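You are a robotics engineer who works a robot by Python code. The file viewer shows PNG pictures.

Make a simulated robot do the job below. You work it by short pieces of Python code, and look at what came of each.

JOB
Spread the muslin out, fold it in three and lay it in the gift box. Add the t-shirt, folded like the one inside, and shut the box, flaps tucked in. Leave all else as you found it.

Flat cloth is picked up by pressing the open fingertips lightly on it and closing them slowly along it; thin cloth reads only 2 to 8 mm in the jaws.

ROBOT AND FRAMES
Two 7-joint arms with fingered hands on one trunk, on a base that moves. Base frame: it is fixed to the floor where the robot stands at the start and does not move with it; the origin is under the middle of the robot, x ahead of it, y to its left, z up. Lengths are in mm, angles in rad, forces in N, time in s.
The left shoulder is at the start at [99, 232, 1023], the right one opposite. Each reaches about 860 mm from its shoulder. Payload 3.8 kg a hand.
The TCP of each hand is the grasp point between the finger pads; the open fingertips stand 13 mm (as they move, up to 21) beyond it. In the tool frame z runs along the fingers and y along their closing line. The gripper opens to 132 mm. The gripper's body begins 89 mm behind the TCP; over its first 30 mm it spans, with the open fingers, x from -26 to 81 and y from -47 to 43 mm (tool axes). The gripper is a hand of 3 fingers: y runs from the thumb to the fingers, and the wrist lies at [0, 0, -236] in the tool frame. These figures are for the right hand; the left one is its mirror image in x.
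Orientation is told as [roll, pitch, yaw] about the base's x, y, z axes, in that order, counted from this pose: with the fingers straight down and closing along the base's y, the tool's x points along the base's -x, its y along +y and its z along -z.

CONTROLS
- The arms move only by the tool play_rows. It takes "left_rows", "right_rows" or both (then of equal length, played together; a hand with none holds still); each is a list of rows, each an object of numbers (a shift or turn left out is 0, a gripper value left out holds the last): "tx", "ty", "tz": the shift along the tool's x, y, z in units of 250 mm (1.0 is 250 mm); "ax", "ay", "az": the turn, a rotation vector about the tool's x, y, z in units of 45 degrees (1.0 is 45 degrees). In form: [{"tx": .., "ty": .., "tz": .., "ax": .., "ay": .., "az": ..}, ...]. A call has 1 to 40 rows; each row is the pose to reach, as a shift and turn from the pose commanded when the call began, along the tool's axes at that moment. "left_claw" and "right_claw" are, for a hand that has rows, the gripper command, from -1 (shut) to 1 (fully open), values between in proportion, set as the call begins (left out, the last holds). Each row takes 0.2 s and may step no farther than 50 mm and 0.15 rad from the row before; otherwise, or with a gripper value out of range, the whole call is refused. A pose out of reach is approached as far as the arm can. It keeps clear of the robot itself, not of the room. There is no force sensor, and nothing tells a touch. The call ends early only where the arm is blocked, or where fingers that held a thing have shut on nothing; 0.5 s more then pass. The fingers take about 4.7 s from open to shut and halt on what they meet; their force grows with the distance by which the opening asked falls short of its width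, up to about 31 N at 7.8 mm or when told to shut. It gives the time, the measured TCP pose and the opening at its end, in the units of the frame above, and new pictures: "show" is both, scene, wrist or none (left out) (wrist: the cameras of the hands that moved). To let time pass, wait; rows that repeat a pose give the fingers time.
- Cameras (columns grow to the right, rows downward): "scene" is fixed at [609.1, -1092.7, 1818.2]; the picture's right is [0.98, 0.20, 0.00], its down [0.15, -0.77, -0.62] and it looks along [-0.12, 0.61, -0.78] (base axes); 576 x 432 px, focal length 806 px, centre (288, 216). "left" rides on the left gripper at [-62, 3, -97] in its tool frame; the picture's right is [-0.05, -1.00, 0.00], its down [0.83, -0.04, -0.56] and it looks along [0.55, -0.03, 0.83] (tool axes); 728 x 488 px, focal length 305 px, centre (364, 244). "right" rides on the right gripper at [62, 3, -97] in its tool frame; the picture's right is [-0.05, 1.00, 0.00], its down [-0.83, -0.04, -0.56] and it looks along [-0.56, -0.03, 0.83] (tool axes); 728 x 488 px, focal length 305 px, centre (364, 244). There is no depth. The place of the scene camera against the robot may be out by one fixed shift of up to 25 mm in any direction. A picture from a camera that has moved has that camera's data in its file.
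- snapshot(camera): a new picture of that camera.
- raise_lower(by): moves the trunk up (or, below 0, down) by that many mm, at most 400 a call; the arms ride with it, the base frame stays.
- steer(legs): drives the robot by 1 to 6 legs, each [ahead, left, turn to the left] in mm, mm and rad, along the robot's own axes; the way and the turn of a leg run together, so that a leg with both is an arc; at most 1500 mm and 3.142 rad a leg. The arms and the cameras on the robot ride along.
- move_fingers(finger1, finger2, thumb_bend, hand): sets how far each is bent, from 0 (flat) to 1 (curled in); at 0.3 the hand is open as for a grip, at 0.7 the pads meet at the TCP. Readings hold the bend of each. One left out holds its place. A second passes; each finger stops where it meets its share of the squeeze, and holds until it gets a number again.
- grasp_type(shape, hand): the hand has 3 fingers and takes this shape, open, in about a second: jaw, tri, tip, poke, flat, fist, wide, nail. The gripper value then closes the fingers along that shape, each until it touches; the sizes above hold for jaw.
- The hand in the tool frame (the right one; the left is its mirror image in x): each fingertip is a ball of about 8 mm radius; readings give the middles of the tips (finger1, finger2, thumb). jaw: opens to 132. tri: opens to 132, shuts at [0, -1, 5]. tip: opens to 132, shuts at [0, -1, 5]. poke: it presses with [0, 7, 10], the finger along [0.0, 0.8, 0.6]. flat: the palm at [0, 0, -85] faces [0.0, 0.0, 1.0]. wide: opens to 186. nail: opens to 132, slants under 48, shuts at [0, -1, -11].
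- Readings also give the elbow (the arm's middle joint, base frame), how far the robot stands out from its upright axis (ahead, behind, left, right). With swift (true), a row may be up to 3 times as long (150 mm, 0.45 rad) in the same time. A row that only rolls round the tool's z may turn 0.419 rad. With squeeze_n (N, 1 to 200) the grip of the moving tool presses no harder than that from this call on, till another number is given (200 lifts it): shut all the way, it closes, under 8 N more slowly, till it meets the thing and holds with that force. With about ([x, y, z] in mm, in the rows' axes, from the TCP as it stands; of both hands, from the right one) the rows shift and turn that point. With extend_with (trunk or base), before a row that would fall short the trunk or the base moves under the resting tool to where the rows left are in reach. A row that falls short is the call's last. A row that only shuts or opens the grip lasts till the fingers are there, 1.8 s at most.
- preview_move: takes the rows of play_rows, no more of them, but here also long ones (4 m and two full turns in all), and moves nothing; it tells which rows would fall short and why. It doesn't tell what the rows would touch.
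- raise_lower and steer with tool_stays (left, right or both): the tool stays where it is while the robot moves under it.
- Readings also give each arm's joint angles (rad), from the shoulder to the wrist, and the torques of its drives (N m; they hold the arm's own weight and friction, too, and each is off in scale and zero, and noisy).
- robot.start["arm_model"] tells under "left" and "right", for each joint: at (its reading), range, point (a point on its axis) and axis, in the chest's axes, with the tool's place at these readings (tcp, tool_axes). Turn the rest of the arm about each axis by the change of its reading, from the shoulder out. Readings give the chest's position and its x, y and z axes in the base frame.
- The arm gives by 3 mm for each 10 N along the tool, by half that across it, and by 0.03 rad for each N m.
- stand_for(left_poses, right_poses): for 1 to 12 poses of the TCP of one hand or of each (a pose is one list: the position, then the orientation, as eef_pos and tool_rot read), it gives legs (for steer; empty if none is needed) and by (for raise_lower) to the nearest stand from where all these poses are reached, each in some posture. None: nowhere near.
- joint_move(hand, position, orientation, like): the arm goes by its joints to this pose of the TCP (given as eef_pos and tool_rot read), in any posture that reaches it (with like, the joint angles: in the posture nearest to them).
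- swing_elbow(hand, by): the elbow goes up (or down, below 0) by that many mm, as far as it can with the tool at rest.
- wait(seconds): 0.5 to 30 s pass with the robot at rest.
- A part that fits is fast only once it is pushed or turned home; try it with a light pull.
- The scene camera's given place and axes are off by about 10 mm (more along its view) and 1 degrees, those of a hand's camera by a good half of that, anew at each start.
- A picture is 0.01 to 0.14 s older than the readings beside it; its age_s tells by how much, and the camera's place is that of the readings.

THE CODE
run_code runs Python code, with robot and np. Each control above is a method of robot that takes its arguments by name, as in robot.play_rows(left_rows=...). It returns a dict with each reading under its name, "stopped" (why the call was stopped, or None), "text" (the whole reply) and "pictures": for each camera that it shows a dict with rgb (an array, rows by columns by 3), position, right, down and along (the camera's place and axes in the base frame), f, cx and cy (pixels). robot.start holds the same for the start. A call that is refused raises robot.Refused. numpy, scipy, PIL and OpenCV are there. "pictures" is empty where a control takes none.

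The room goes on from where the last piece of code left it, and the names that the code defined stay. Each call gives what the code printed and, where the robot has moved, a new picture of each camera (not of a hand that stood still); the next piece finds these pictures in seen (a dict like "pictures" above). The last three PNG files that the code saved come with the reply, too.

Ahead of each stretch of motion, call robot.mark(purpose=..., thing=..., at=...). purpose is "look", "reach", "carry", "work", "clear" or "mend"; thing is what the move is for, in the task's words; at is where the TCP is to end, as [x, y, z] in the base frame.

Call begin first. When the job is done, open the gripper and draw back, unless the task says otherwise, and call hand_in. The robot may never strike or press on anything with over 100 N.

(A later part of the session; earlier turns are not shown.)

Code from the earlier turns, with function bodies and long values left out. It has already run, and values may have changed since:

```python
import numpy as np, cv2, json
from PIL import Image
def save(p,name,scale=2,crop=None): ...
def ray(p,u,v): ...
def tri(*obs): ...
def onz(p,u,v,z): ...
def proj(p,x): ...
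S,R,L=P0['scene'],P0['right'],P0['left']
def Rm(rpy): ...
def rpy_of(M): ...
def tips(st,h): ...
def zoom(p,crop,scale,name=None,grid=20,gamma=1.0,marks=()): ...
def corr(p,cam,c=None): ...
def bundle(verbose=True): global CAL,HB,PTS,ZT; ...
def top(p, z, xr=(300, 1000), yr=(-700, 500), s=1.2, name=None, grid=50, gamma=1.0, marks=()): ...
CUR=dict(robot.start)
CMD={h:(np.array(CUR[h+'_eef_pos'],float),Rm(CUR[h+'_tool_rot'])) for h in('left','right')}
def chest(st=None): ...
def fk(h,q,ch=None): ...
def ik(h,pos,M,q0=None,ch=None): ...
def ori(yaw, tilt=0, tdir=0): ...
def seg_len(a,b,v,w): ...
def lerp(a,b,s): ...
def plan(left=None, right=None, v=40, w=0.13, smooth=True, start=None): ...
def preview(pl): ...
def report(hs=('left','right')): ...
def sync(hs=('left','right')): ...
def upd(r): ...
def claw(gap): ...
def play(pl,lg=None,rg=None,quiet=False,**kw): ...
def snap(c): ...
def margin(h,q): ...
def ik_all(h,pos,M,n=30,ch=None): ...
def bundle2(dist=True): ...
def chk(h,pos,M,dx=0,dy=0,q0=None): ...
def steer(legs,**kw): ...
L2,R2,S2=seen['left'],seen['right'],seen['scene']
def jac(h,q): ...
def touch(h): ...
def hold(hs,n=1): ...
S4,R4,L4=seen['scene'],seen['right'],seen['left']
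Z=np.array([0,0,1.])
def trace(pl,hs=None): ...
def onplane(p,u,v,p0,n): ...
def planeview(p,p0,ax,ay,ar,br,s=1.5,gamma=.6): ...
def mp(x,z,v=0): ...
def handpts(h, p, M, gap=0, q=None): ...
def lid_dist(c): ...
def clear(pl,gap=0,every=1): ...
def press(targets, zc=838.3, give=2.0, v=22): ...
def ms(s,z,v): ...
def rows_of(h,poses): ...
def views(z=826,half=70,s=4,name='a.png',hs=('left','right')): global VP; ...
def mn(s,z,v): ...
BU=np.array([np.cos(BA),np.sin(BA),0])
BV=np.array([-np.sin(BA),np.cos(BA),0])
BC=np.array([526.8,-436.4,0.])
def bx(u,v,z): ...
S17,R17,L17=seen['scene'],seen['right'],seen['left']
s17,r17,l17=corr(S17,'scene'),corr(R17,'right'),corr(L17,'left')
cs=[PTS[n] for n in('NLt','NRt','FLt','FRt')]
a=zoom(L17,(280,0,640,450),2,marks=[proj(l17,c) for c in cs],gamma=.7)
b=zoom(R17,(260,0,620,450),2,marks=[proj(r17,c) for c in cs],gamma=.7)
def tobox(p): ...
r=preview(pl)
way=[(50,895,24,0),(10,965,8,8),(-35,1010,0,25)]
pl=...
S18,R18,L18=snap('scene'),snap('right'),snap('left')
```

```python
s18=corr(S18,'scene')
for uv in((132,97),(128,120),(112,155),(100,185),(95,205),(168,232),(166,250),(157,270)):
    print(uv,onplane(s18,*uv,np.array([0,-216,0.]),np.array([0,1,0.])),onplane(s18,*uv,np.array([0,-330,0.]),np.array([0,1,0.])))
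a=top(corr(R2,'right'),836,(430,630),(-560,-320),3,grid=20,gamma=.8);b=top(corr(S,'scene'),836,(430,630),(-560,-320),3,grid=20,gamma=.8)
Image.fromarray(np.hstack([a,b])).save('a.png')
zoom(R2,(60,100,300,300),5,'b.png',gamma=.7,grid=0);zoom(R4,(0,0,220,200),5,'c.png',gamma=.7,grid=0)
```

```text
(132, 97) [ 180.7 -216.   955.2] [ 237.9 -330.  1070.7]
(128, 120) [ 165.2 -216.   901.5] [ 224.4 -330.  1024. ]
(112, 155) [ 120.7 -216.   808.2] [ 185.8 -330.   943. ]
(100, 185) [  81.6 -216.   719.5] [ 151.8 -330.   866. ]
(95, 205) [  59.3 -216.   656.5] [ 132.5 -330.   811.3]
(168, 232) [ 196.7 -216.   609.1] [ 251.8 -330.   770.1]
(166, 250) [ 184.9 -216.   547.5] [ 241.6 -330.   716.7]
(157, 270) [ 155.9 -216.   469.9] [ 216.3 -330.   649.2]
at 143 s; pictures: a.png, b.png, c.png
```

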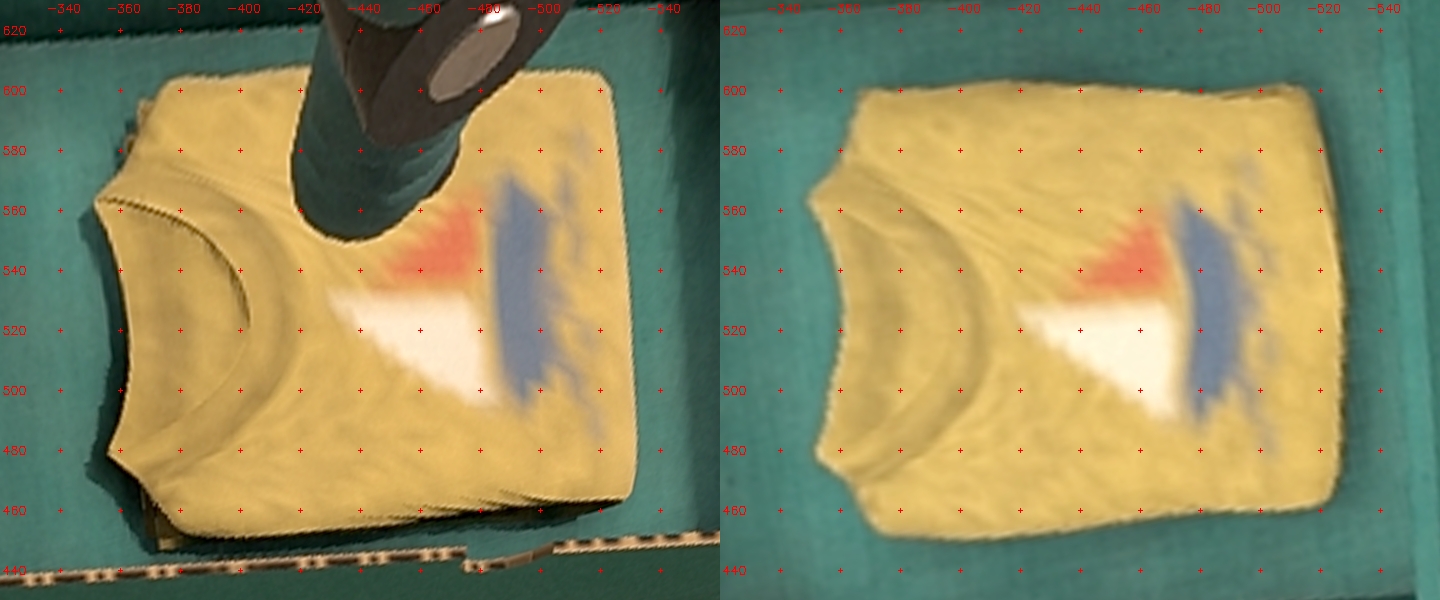

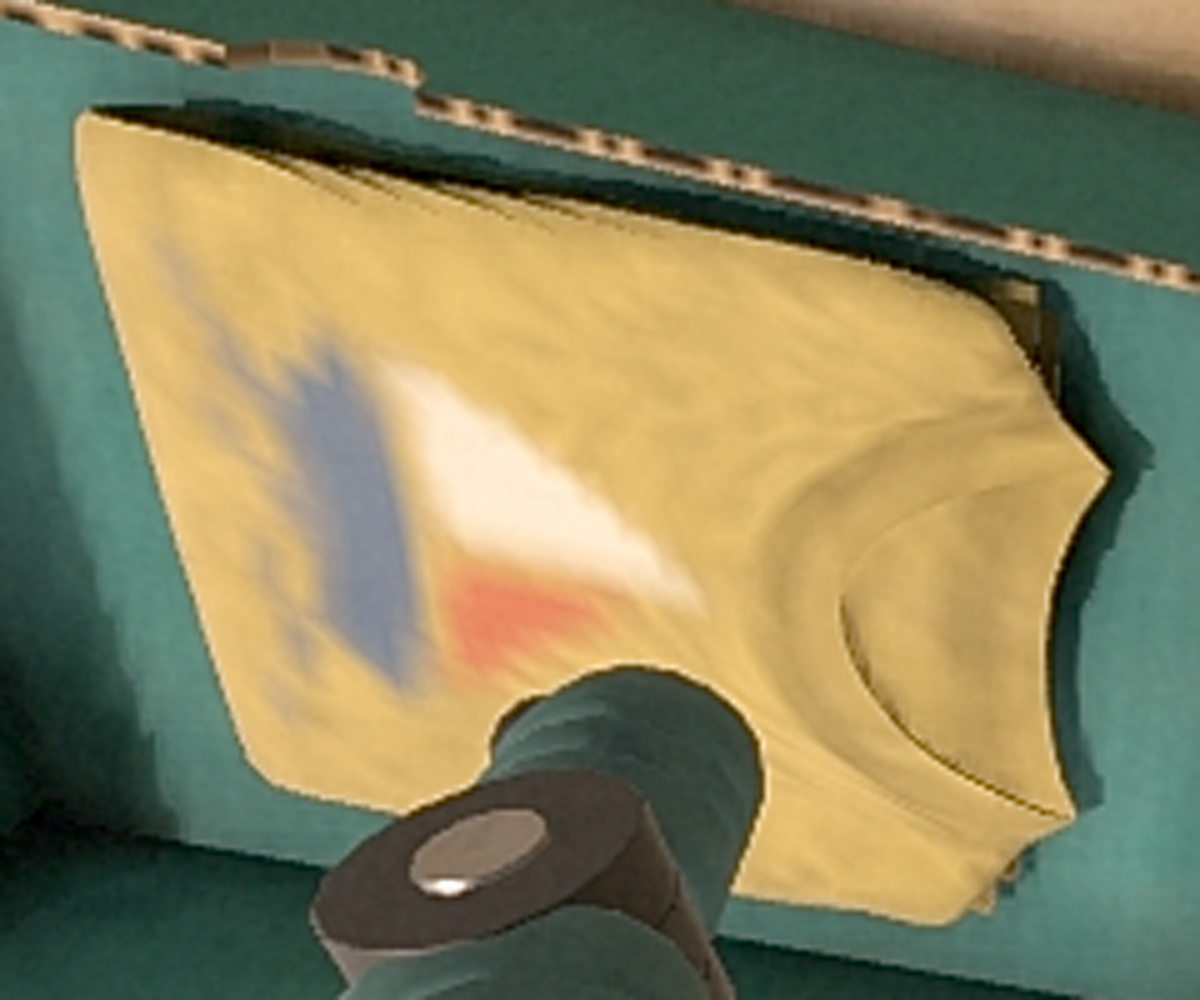

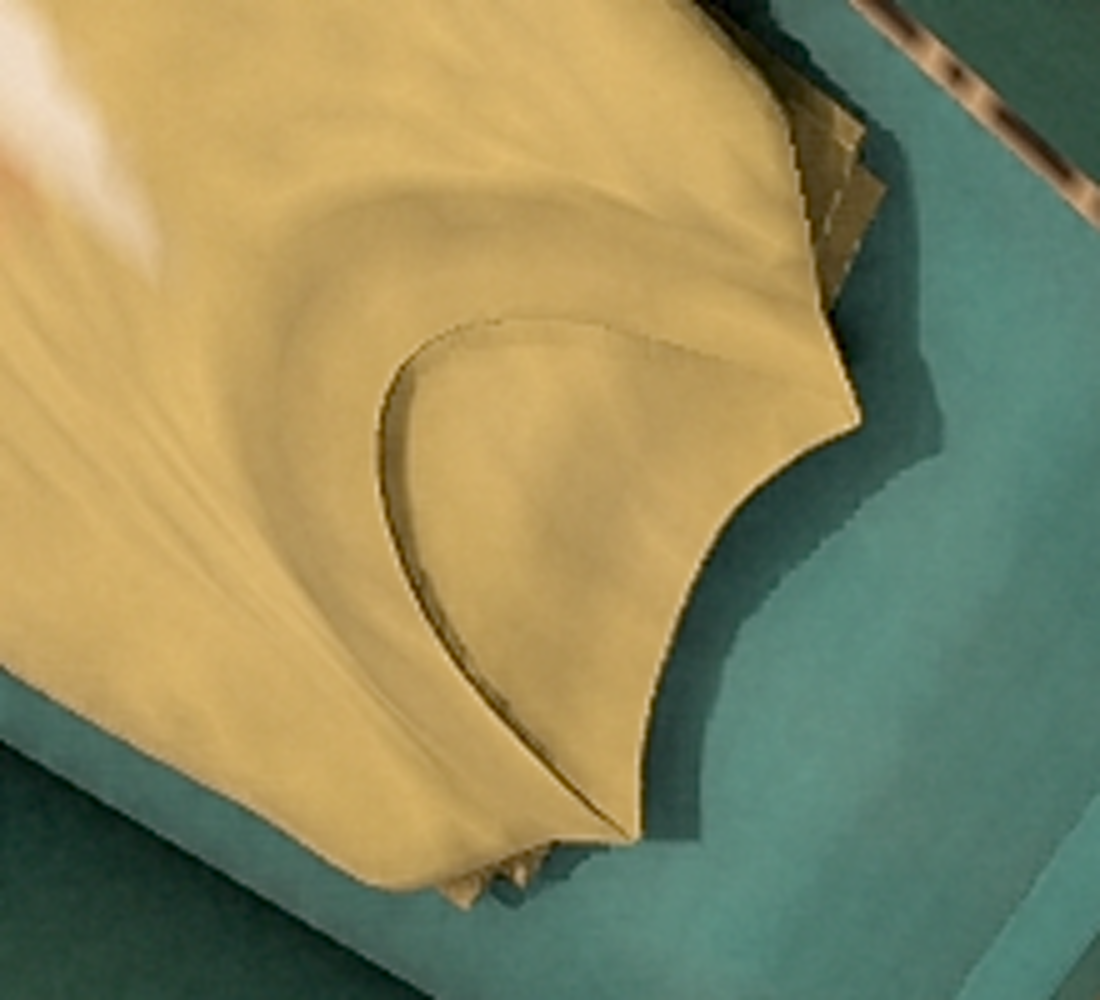

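```python
robot.mark(purpose='reach',thing='t-shirt',at=[358,286,836])
steer([[10,385,0]])
pl=plan(left=[([470,330,990],ori(100))],right=[([470,20,975],ori(273.4))],v=45)
preview(pl);play(pl,lg=24,rg=24)
La,Ra=snap('left'),snap('right');la,ra=corr(La,'left'),corr(Ra,'right')
top(la,827,(280,800),(-20,440),2.2,'a.png',grid=25)
```

```text
base [19.6, 167.2, 0.0] chest [45.7, 166.6, 1119.2]
{'left': 8, 'right': 8} every row is in reach
left fingertips at the last pose, as now bent (base frame): [[449.0, 339.0, 985.0], [453.0, 316.0, 985.0], [490.0, 334.0, 986.0]]
right fingertips at the last pose, as now bent (base frame): [[489.0, 34.0, 970.0], [491.0, 10.0, 970.0], [449.0, 19.0, 971.0]]
left [469.6 330.8 990. ] d [-0.4  0.8  0. ] rot [ 0.   0.2 99.9] dr [-0.2 -0.  -0.1] gap 24.4 bend [0.63, 0.63, 0.62] q [ 2.04  1.21 -1.36  1.96 -1.28  1.56  1.36] elb [333.1, 598.0, 1221.9]
right [469.7  20.2 974.5] d [-0.3  0.2 -0.5] rot [  0.   -0.2 -86.5] dr [-0.2 -0.   0.1] gap 24.6 bend [0.63, 0.63, 0.63] q [ 1.85  1.12 -1.14  1.95 -1.39  1.67 -1.94] elb [353.0, -252.0, 1176.9]
at 150 s; pictures: scene, right, left, a.png
```

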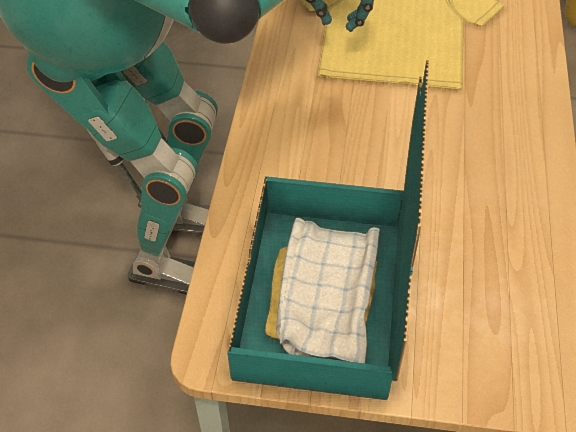

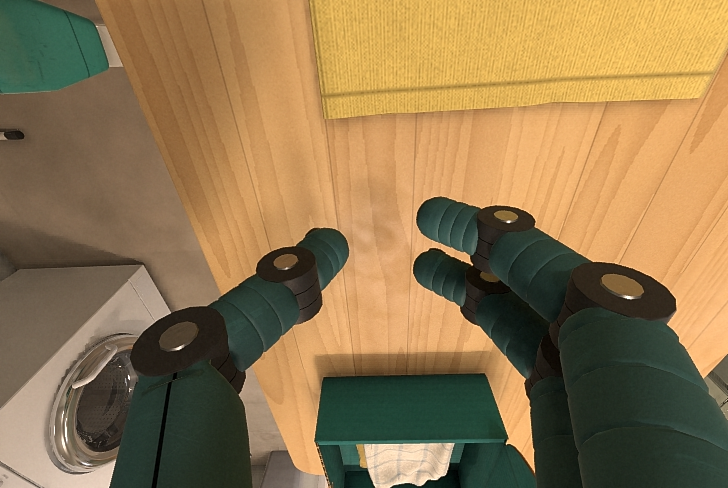

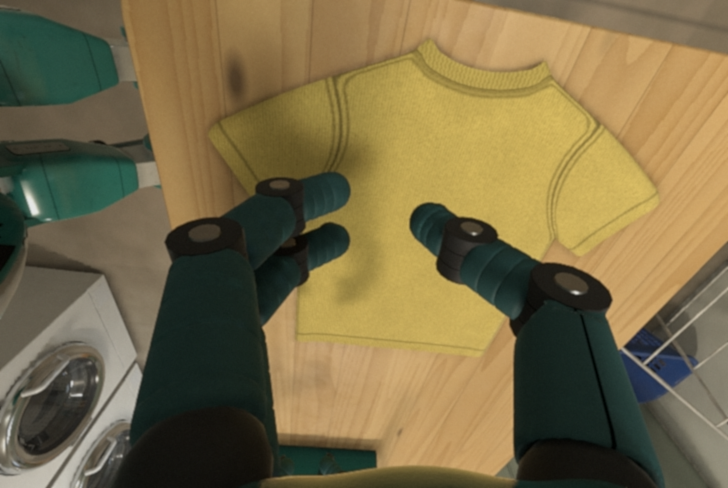

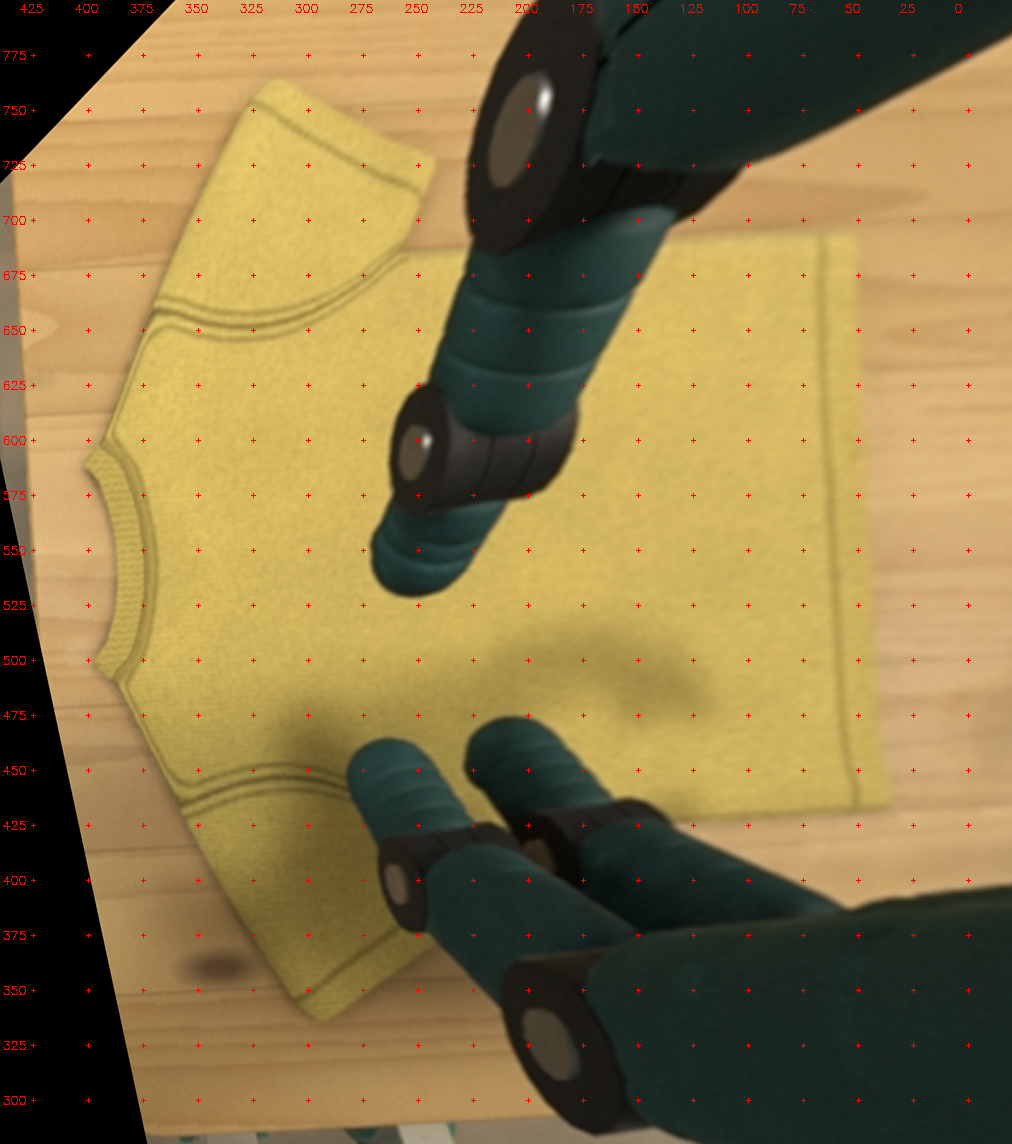

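```python
TO=np.array([564.5,43,0.]);ta=np.radians(3.2)
def ts(a,b,z=0): return TO+a*np.array([np.cos(ta),np.sin(ta),0])+b*np.array([-np.sin(ta),np.cos(ta),0])+z*Z
def tots(p): d=np.array(p)-TO;return np.array([d[0]*np.cos(ta)+d[1]*np.sin(ta),-d[0]*np.sin(ta)+d[1]*np.cos(ta),p[2]]).round(1)
gl=ts(-194,244);gr=ts(-122,24);print(gl,gr)
robot.mark(purpose='reach',thing='t-shirt',at=(gl+836*Z).round().tolist())
pl=plan(left=[(gl+870*Z,ori(121))],right=[(gr+870*Z,ori(273.2))],v=40)
preview(pl);play(pl);views(827)
```

```text
[357.18204453 275.79017449   0.        ] [441.35051065  60.15235473   0.        ]
{'left': 6, 'right': 6} every row is in reach
left fingertips at the last pose, as now bent (base frame): [[334.0, 276.0, 865.0], [347.0, 256.0, 865.0], [375.0, 287.0, 866.0]]
right fingertips at the last pose, as now bent (base frame): [[461.0, 74.0, 865.0], [462.0, 50.0, 865.0], [420.0, 59.0, 866.0]]
left [356.1 276.8 869.6] d [-1.1  1.  -0.4] rot [ -0.2   0.1 121.1] dr [ 0.  -0.3  0.1] gap 24.4 bend [0.63, 0.63, 0.62] q [ 1.92  1.05 -1.51  2.35 -1.58  1.34  2.25] elb [366.1, 566.9, 1175.9]
right [441.4  60.9 869.9] d [ 0.   0.7 -0.1] rot [ -0.1  -0.2 -86.5] dr [-0.2  0.1  0.3] gap 24.6 bend [0.63, 0.63, 0.63] q [ 1.72  0.99 -1.27  2.05 -1.6   1.51 -1.77] elb [372.9, -229.0, 1125.1]
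at 151 s; pictures: scene, right, left, a.png
```

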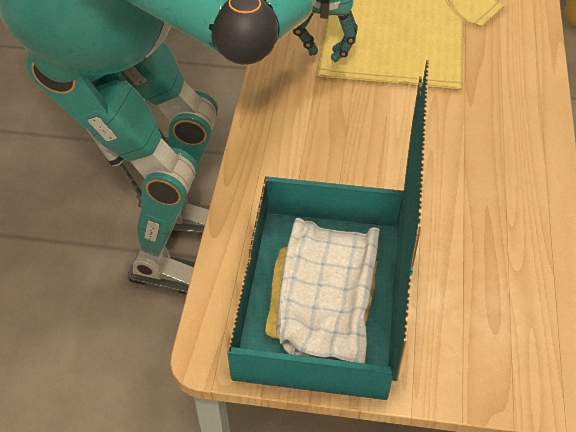

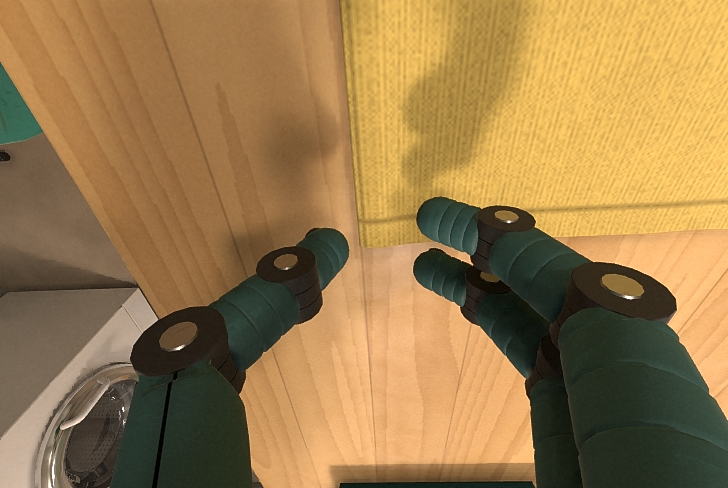

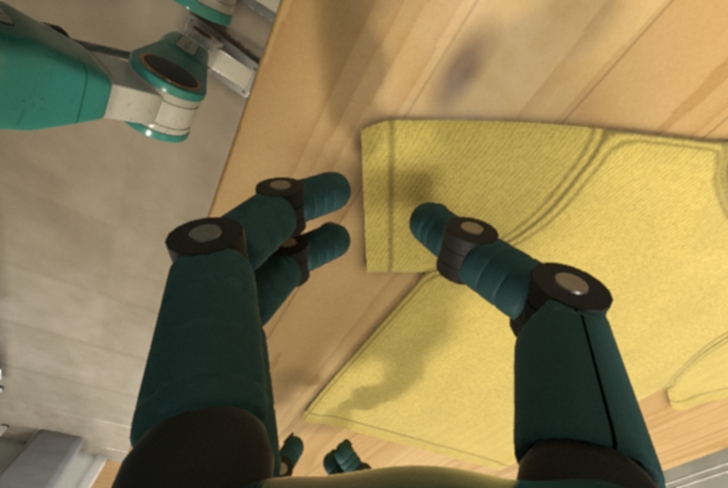

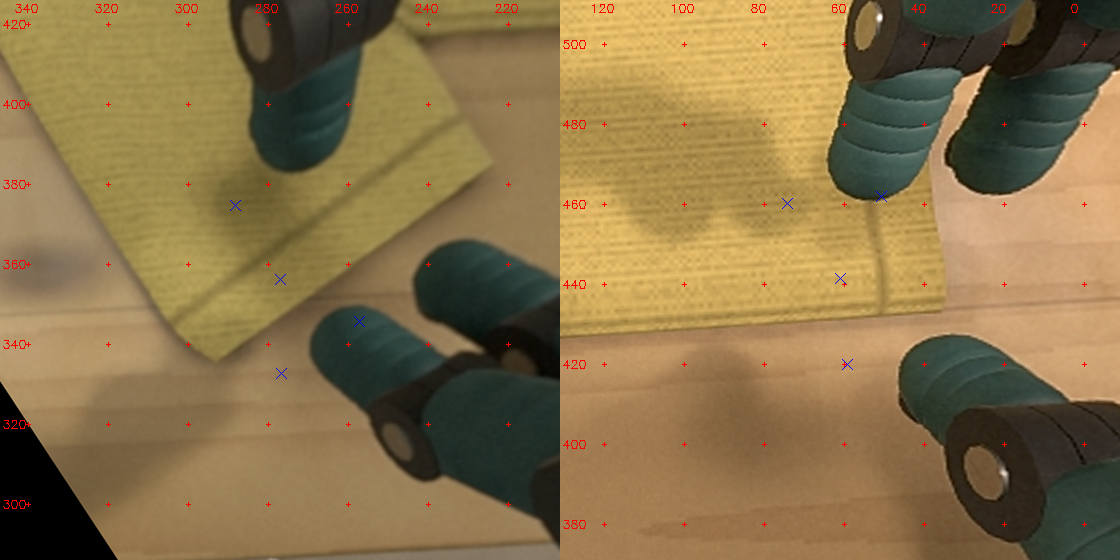

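```python
gl=gl+[3.5,0,0];gr=gr+[1,0,0]
def press(targets,zc,give=3.0,v=22):
    play(plan(**{h:[(np.array([t[0],t[1],zc[h]+9]),None),(np.array([t[0],t[1],zc[h]-give]),None)] for h,t in targets.items()},v=[v,7]),quiet=True)
    for k in range(3):
        dz={h:CUR[h+'_eef_pos'][2]-CMD[h][0][2] for h in targets}
        print({h:(CUR[h+'_eef_pos'][2],round(float(d),1)) for h,d in dz.items()})
        if all(d>2.0 for d in dz.values()): break
        play({h:[(CMD[h][0]-Z*(2.5 if d<=2.0 else 0),CMD[h][1])] for h,d in dz.items()},quiet=True)
press({'left':gl,'right':gr},{'left':836,'right':838})
play(hold(['left','right'],2),lg=0,rg=0)
print(CUR['left_fingertips'],CUR['right_fingertips'])
```

```text
{'left': (834.4, 1.4), 'right': (838.6, 3.6)}
{'left': (834.5, 4.0), 'right': (838.7, 3.7)}
left [361.3 276.6 832.5] d [0.6 0.8 2. ] rot [ -0.2   0.1 121.1] dr [-0.  -0.2  0.1] gap 4.4 bend [0.75, 0.74, 0.65] q [ 1.84  1.02 -1.56  2.32 -1.7   1.31  2.25] elb [371.1, 564.1, 1149.9]
right [443.8  62.1 839.3] d [1.4 1.9 4.3] rot [  0.4   0.1 -86.6] dr [ 0.1 -0.4  0.2] gap 0.0 bend [0.71, 0.71, 0.7] q [ 1.67  0.97 -1.31  2.03 -1.67  1.47 -1.77] elb [373.2, -227.9, 1107.0]
[[-12.0, -3.3, 2.3], [11.8, -2.0, 2.7], [0.4, -12.5, 1.2]] [[12.3, 5.3, 5.2], [-11.7, 5.0, 5.1], [-0.2, -4.2, 5.5]]
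at 155 s; pictures: scene, right, left
```

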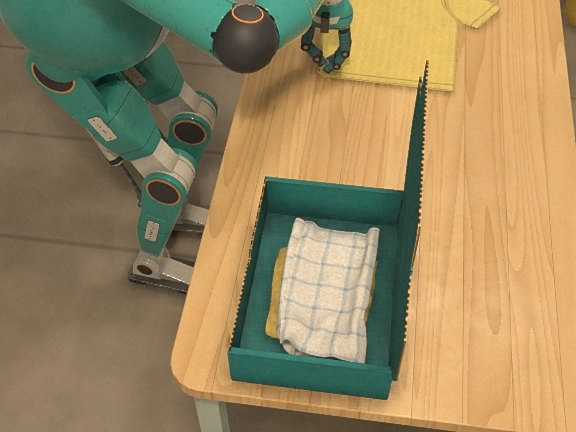

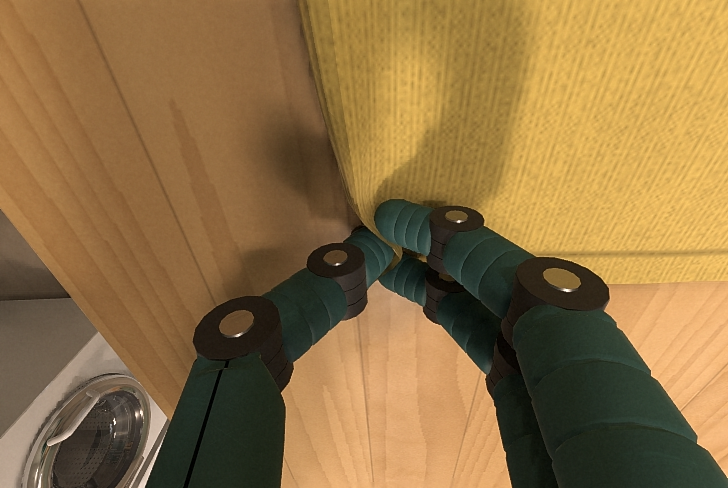

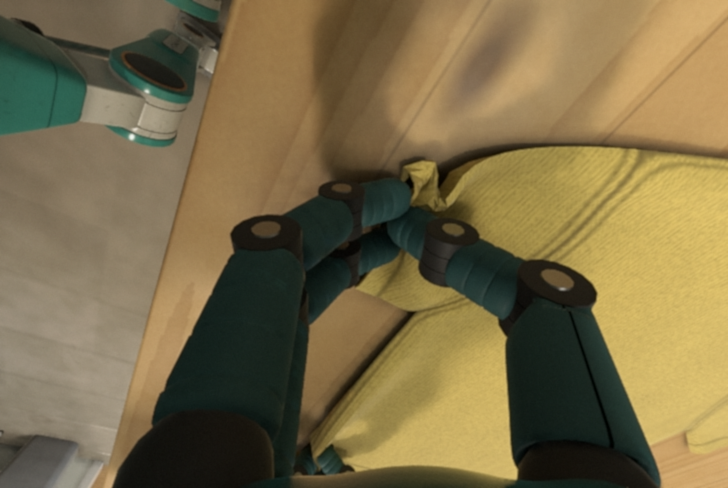

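```python
S19=seen['scene'];s19=corr(S19,'scene');s0=corr(S,'scene')
def ymask(p):
    im=np.asarray(p['rgb']).astype(np.float32);return cv2.GaussianBlur((im[...,1]-im[...,2])/(im[...,0]+1),(0,0),.7)
a=top(s0,827,(400,800),(0,380),2,grid=25);b=top(s19,827,(400,800),(0,380),2,grid=25)
Image.fromarray(np.hstack([a,b])).save('a.png')
zoom(seen['left'],(340,130,520,330),5,'b.png',gamma=.7,grid=0)
```

```text
at 155 s; pictures: a.png, b.png
```

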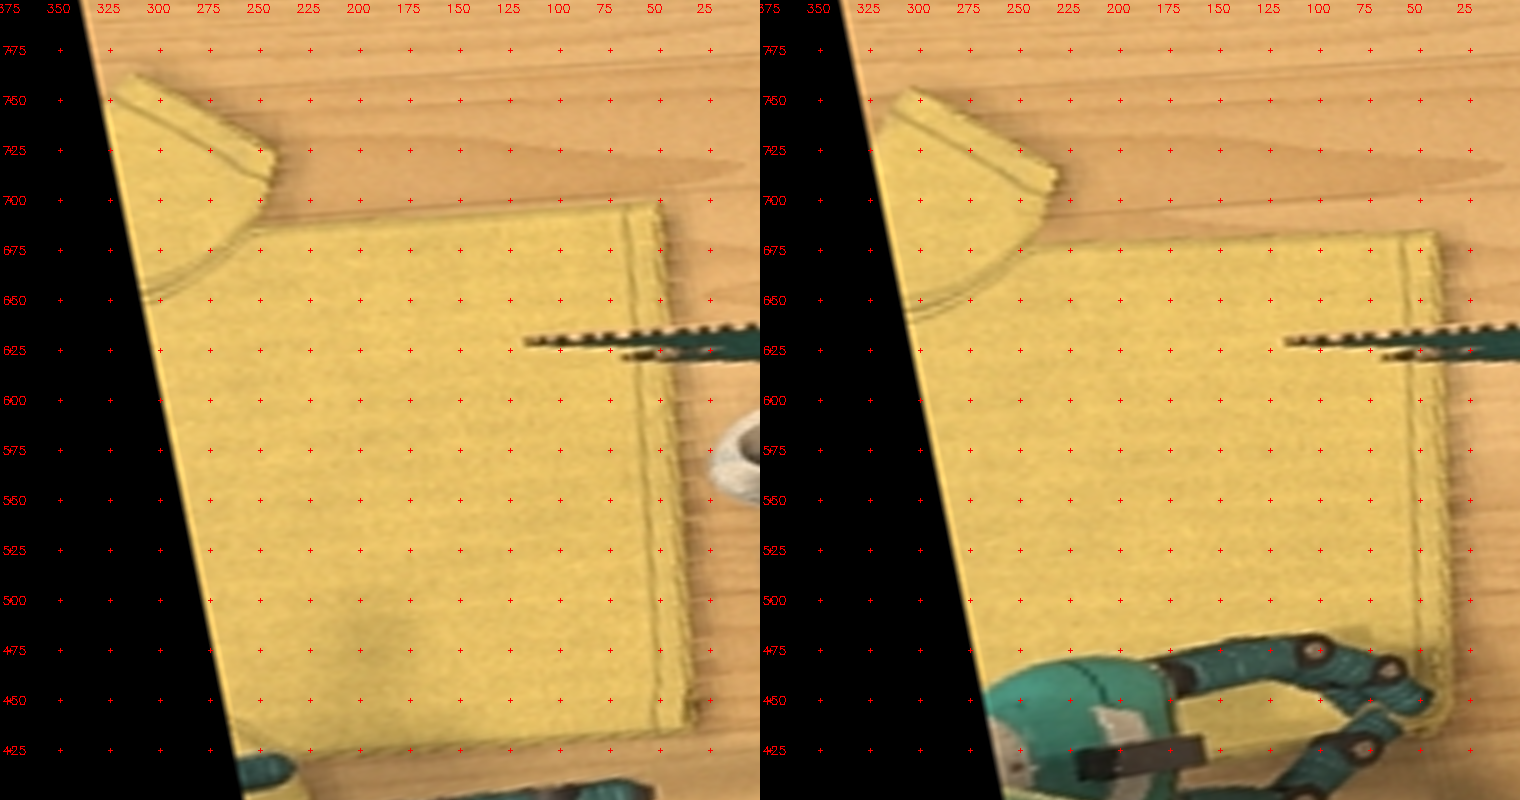

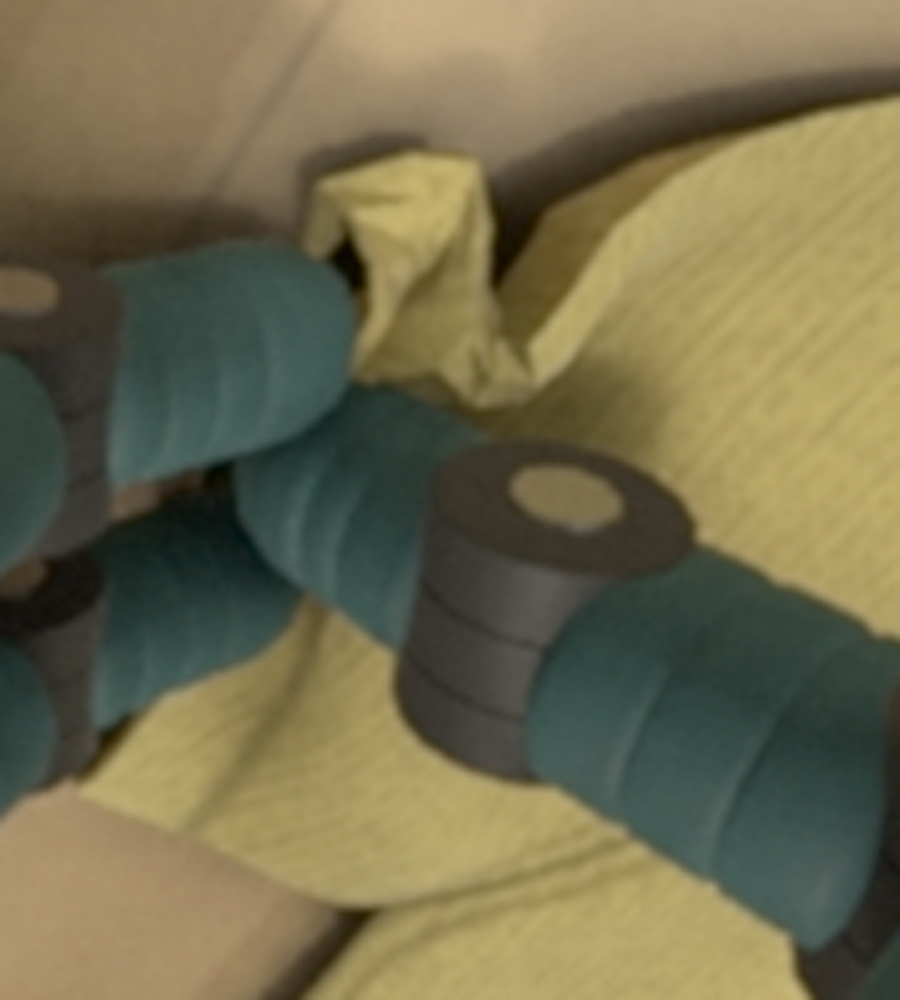

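```python
TO=np.array([551,37.5,0.]);ta=np.radians(1.9)
print(tots(CMD['left'][0]),tots(CMD['right'][0]))
def arc(h,a1,b1,z1,yaw0,yaw1,tilt,tdir,k,n=9):
    a0,b0,z0=tots(CMD[h][0]);z0+=3;R=abs(a1-a0)/2;out=[]
    for i in range(1,n+1):
        s=i/n;ph=np.pi*s;c=(1-np.cos(ph))/2
        out.append((ts(a0+(a1-a0)*c,b0+(b1-b0)*c,z0+(z1-z0)*s+k*R*np.sin(ph)),ori(yaw0+(yaw1-yaw0)*c,tilt*max(0,(s-.2)/.8),tdir)))
    return out
lw=arc('left',38,245,850,121,66,12,156,.8);rw=arc('right',-36,28,852,273.2,272,34,182,.85)
pl=plan(left=lw,right=rw,v=20,w=.12);r=preview(pl)
if 'every row is in reach' in r['text']:
    robot.mark(purpose='work',thing='t-shirt',at=lw[-1][0].round().tolist())
    play(pl)
```

```text
[-182.3  244.5  830.5] [-107.8   26.2  835. ]
{'left': 17, 'right': 17} every row is in reach
left fingertips at the last pose, as now bent (base frame): [[588.0, 294.0, 847.0], [577.0, 273.0, 847.0], [591.0, 280.0, 846.0]]
right fingertips at the last pose, as now bent (base frame): [[515.0, 77.0, 845.0], [516.0, 53.0, 845.0], [508.0, 64.0, 850.0]]
left [580.  284.4 849.7] d [-0.9  0.8 -0.3] rot [11.8 -0.2 65.9] dr [ 0.1 -0.3 -0.1] gap 0.0 bend [0.74, 0.78, 0.68] q [ 1.87  0.69 -1.47  1.15 -1.39  1.59  0.43] elb [409.0, 466.0, 1128.1]
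right [513.8  65.5 852.6] d [-0.3  1.2  0.6] rot [-33.9  -0.1 -87.9] dr [-0.1 -0.1  0.1] gap 0.0 bend [0.71, 0.71, 0.7] q [ 1.77  0.6  -1.36  0.97 -1.19  1.87 -2.39] elb [411.1, -110.0, 1092.1]
at 160 s; pictures: scene, right, left
```

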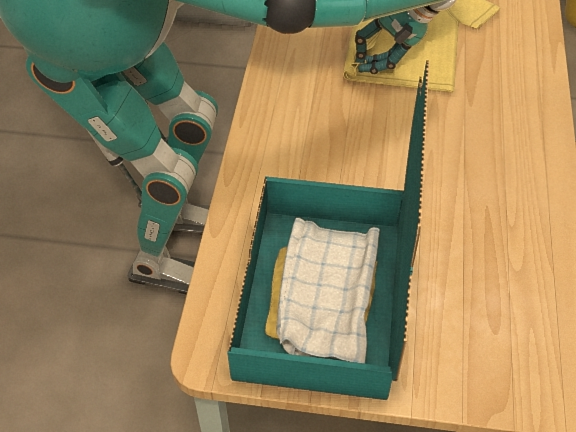

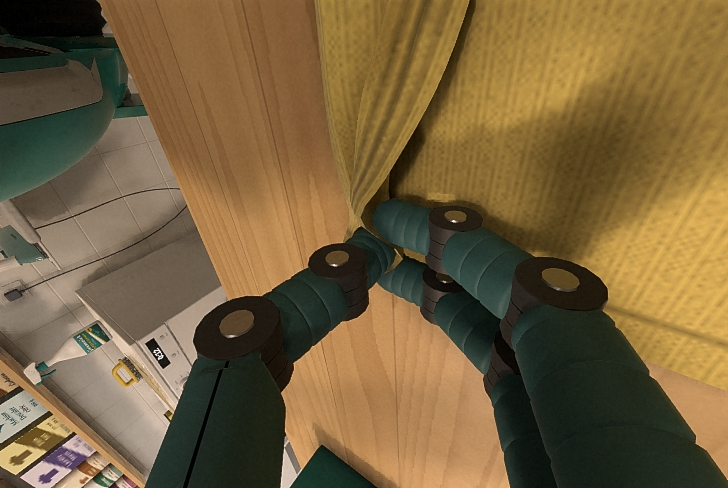

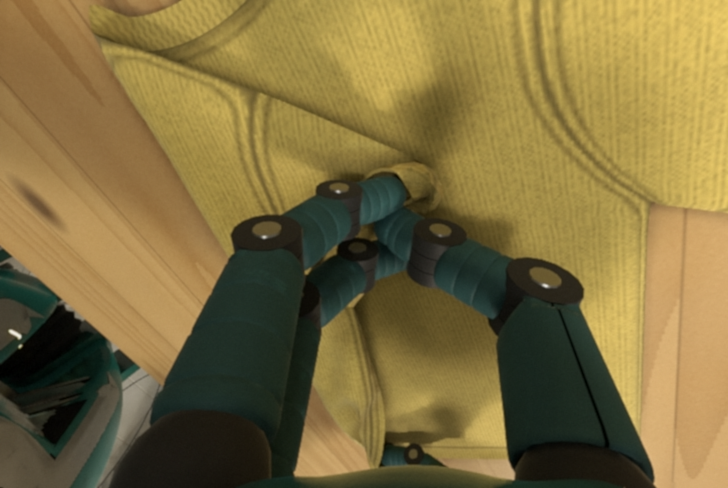

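```python
def tops(z=830,xr=(420,790),yr=(0,420),s=1.25,name='a.png',cams=('scene','left','right'),marks=()):
    global TP
    TP={c:corr(snap(c),c) for c in cams}
    Image.fromarray(np.hstack([top(TP[c],z,xr,yr,s,grid=25,gamma=.8,marks=marks) for c in cams])).save(name)
tops(marks=[ts(-74,b) for b in(0,100,200,300,335)]+[ts(0,b) for b in(0,100,200,300,346)])
top(TP['left'],830,(420,790),(0,420),2.5,'b.png',grid=25,gamma=.8,marks=[ts(-74,b) for b in(0,100,200,300,335)]+[ts(0,b) for b in(0,100,200,300,346)]);
```

```text
at 160 s; pictures: a.png, b.png
```

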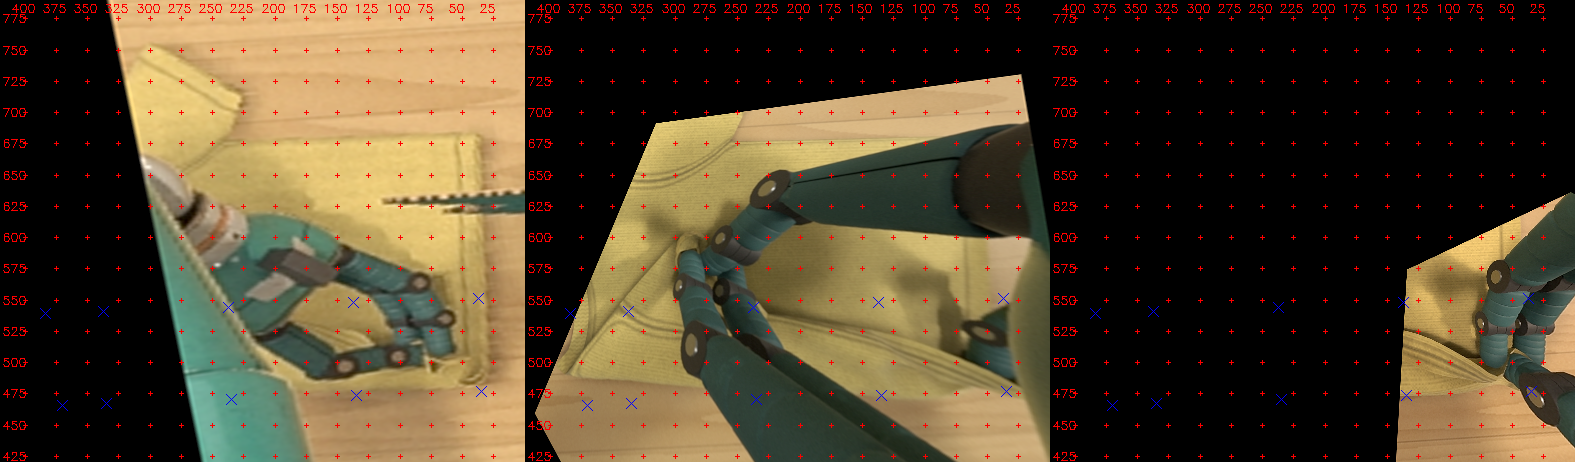

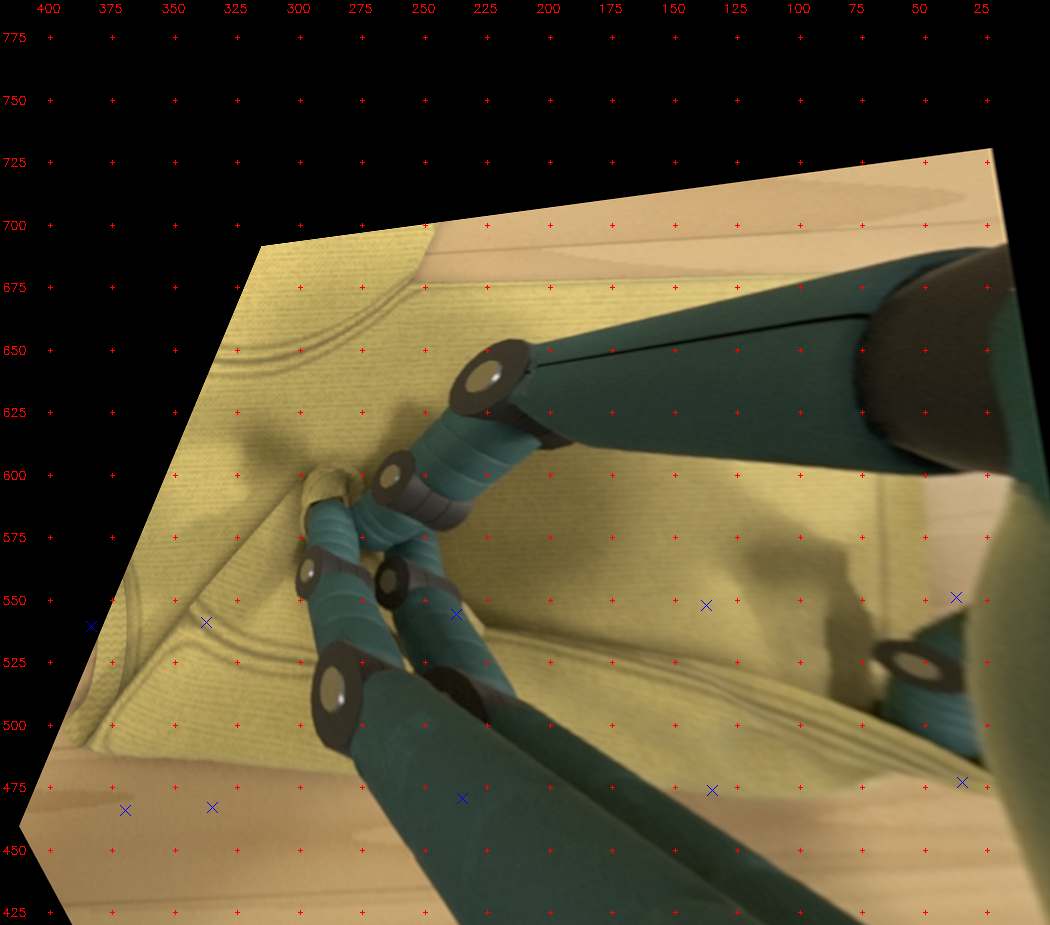

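```python
p0=CMD['left'][0].copy();p1=p0+[-17,18,0]
robot.mark(purpose='work',thing='t-shirt',at=p1.round().tolist())
play(plan(left=[(p0+[-22,12,38],None),(p0+[-50,20,58],None),(p0+[-30,20,25],None),(p1,ori(72,12,160))],v=18))
La=snap('left')
robot.mark(purpose='clear',thing='t-shirt',at=(p1+[25,0,60]).round().tolist())
play(hold(['left','right'],1),lg=20,rg=20,quiet=True)
Rb=snap('right')
pr=CMD['right'][0].copy()
pl=plan(left=[(p1+[12,-3,12],None),(p1+[15,10,75],ori(80,5,160))],right=[(pr+[26,0,9],ori(272,28,182)),(pr+[55,0,70],ori(272,8,182))],v=[12,28]);play(pl)
tops(marks=[ts(-74,b) for b in(0,100,200,300,335)])
Image.fromarray(np.hstack([La['rgb'],Rb['rgb']])).save('b.png')
```

```text
left [563.1 302.4 849.7] d [-0.8  0.8 -0.3] rot [12.  -0.1 72.1] dr [-0.3  0.1  0.1] gap 0.0 bend [0.74, 0.78, 0.68] q [ 1.84  0.78 -1.46  1.28 -1.38  1.57  0.57] elb [402.1, 495.8, 1130.0]
left [578.8 312.9 925.2] d [-0.1  1.3  0.2] rot [ 4.9 -0.9 80.2] dr [ 0.  -0.1  0.3] gap 19.6 bend [0.64, 0.64, 0.64] q [ 1.96  0.9  -1.43  1.38 -1.36  1.58  0.72] elb [390.1, 520.1, 1175.0]
right [569.   64.7 922.8] d [-0.1  0.4  0.8] rot [ -7.7   0.1 -88. ] dr [ 0.1 -0.3 -0. ] gap 20.9 bend [0.64, 0.64, 0.63] q [ 1.9   0.79 -1.31  1.32 -1.38  1.66 -2.23] elb [401.9, -158.1, 1153.0]
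at 166 s; pictures: scene, right, left, a.png, b.png
```

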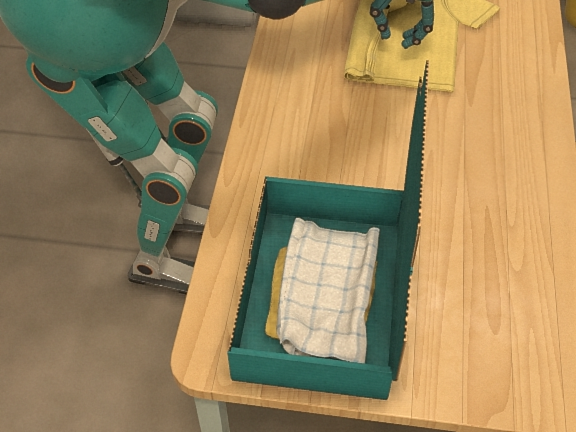

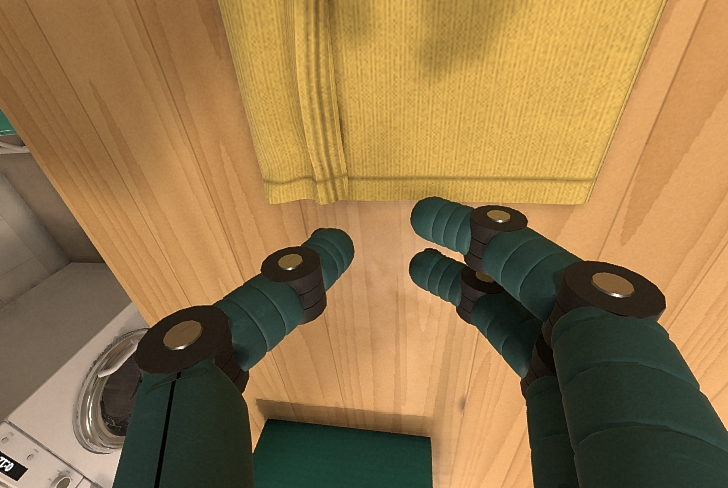

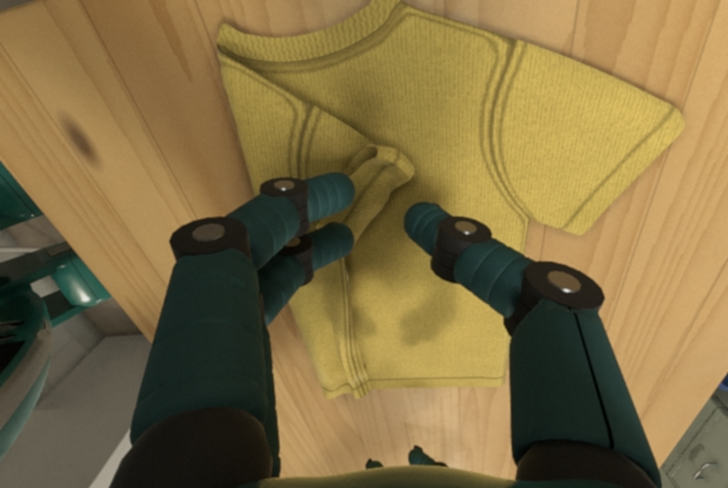

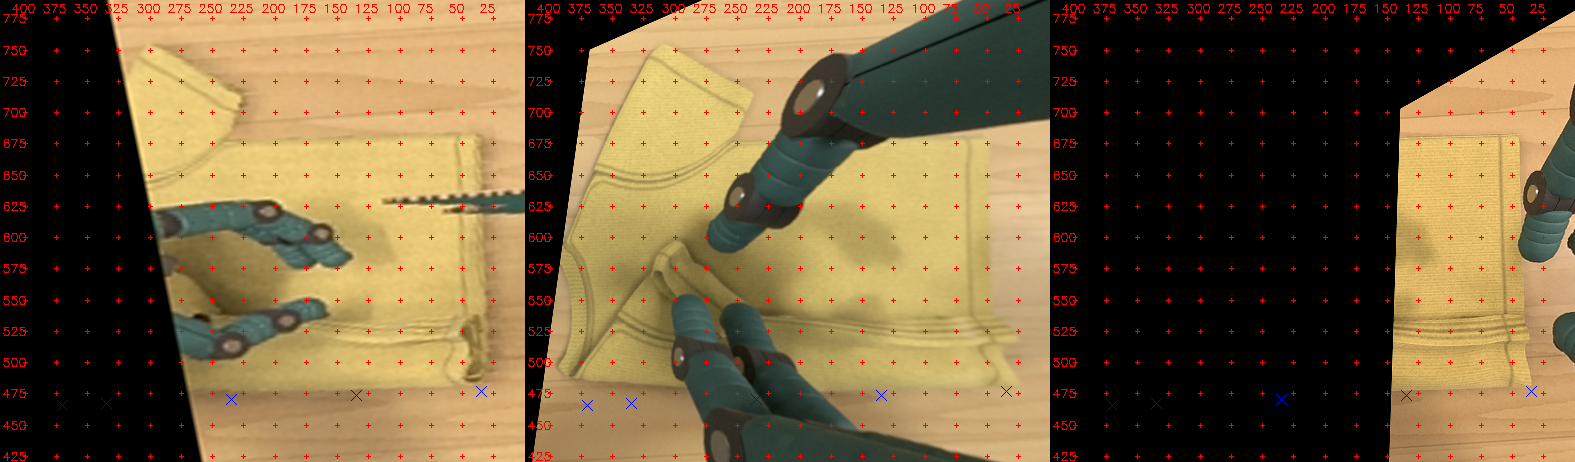

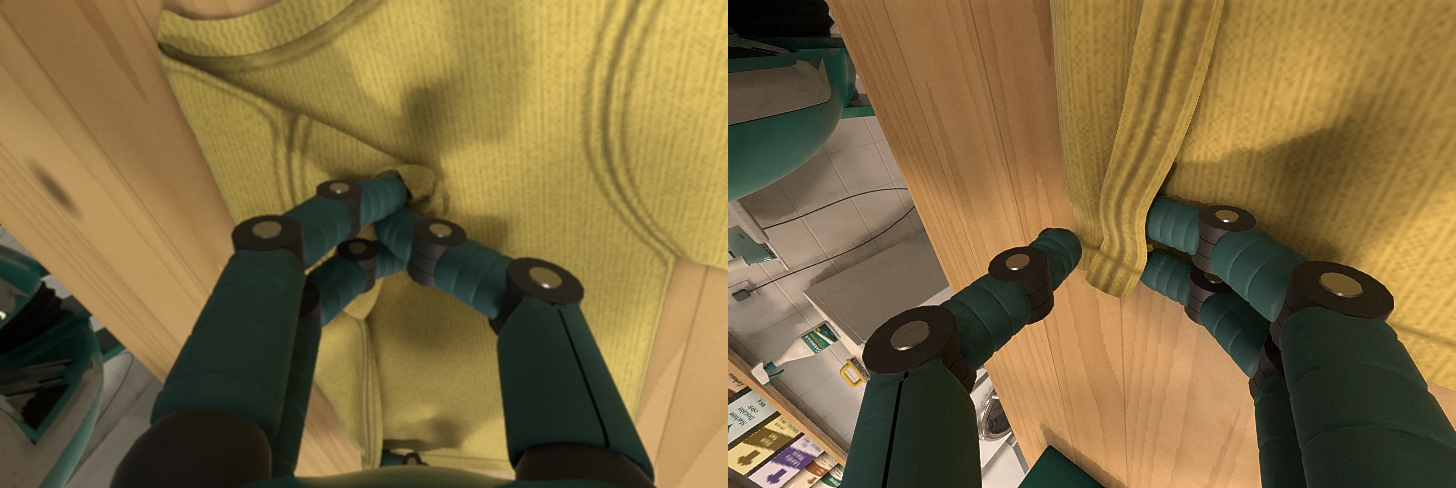

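```python
gl=ts(194,244);gr=ts(122,24);print(gl,gr)
robot.mark(purpose='reach',thing='t-shirt',at=(gl+836*Z).round().tolist())
r=steer([[100,0,0]])
pl=plan(left=[(gl+870*Z,ori(64))],right=[(gr+870*Z,ori(272))],v=35)
r=preview(pl)
if 'every row is in reach' in r['text']: play(pl,lg=24,rg=24);views(827)
```

```text
[736.80347837 287.7979573    0.        ] [672.13720206  65.53173695   0.        ]
STOPPED stopped in leg 1: the robot was blocked (the scanner: something stands in the base's way); the commanded pose is now the measured one
base [91.1, 170.2, 0.006] chest [118.2, 167.8, 1119.3]
{'left': 5, 'right': 5} every row is in reach
left fingertips at the last pose, as now bent (base frame): [[726.0, 307.0, 865.0], [716.0, 285.0, 865.0], [754.0, 280.0, 866.0]]
right fingertips at the last pose, as now bent (base frame): [[689.0, 78.0, 865.0], [690.0, 54.0, 865.0], [653.0, 65.0, 866.0]]
left [737.2 287.6 869. ] d [ 0.4 -0.2 -1. ] rot [ 0.1 -0.1 64. ] dr [ 0.2  0.1 -0. ] gap 23.2 bend [0.63, 0.63, 0.63] q [ 1.89  0.62 -1.44  0.88 -1.45  1.47  0.2 ] elb [485.1, 444.9, 1133.2]
right [672.2  65.6 870.6] d [0.1 0.1 0.6] rot [ -0.1  -0.2 -88.1] dr [-0.2  0.1 -0.1] gap 24.6 bend [0.63, 0.63, 0.62] q [ 1.83  0.77 -1.35  1.32 -1.54  1.49 -2.23] elb [475.0, -157.0, 1130.0]
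at 171 s; pictures: scene, right, left, a.png
```

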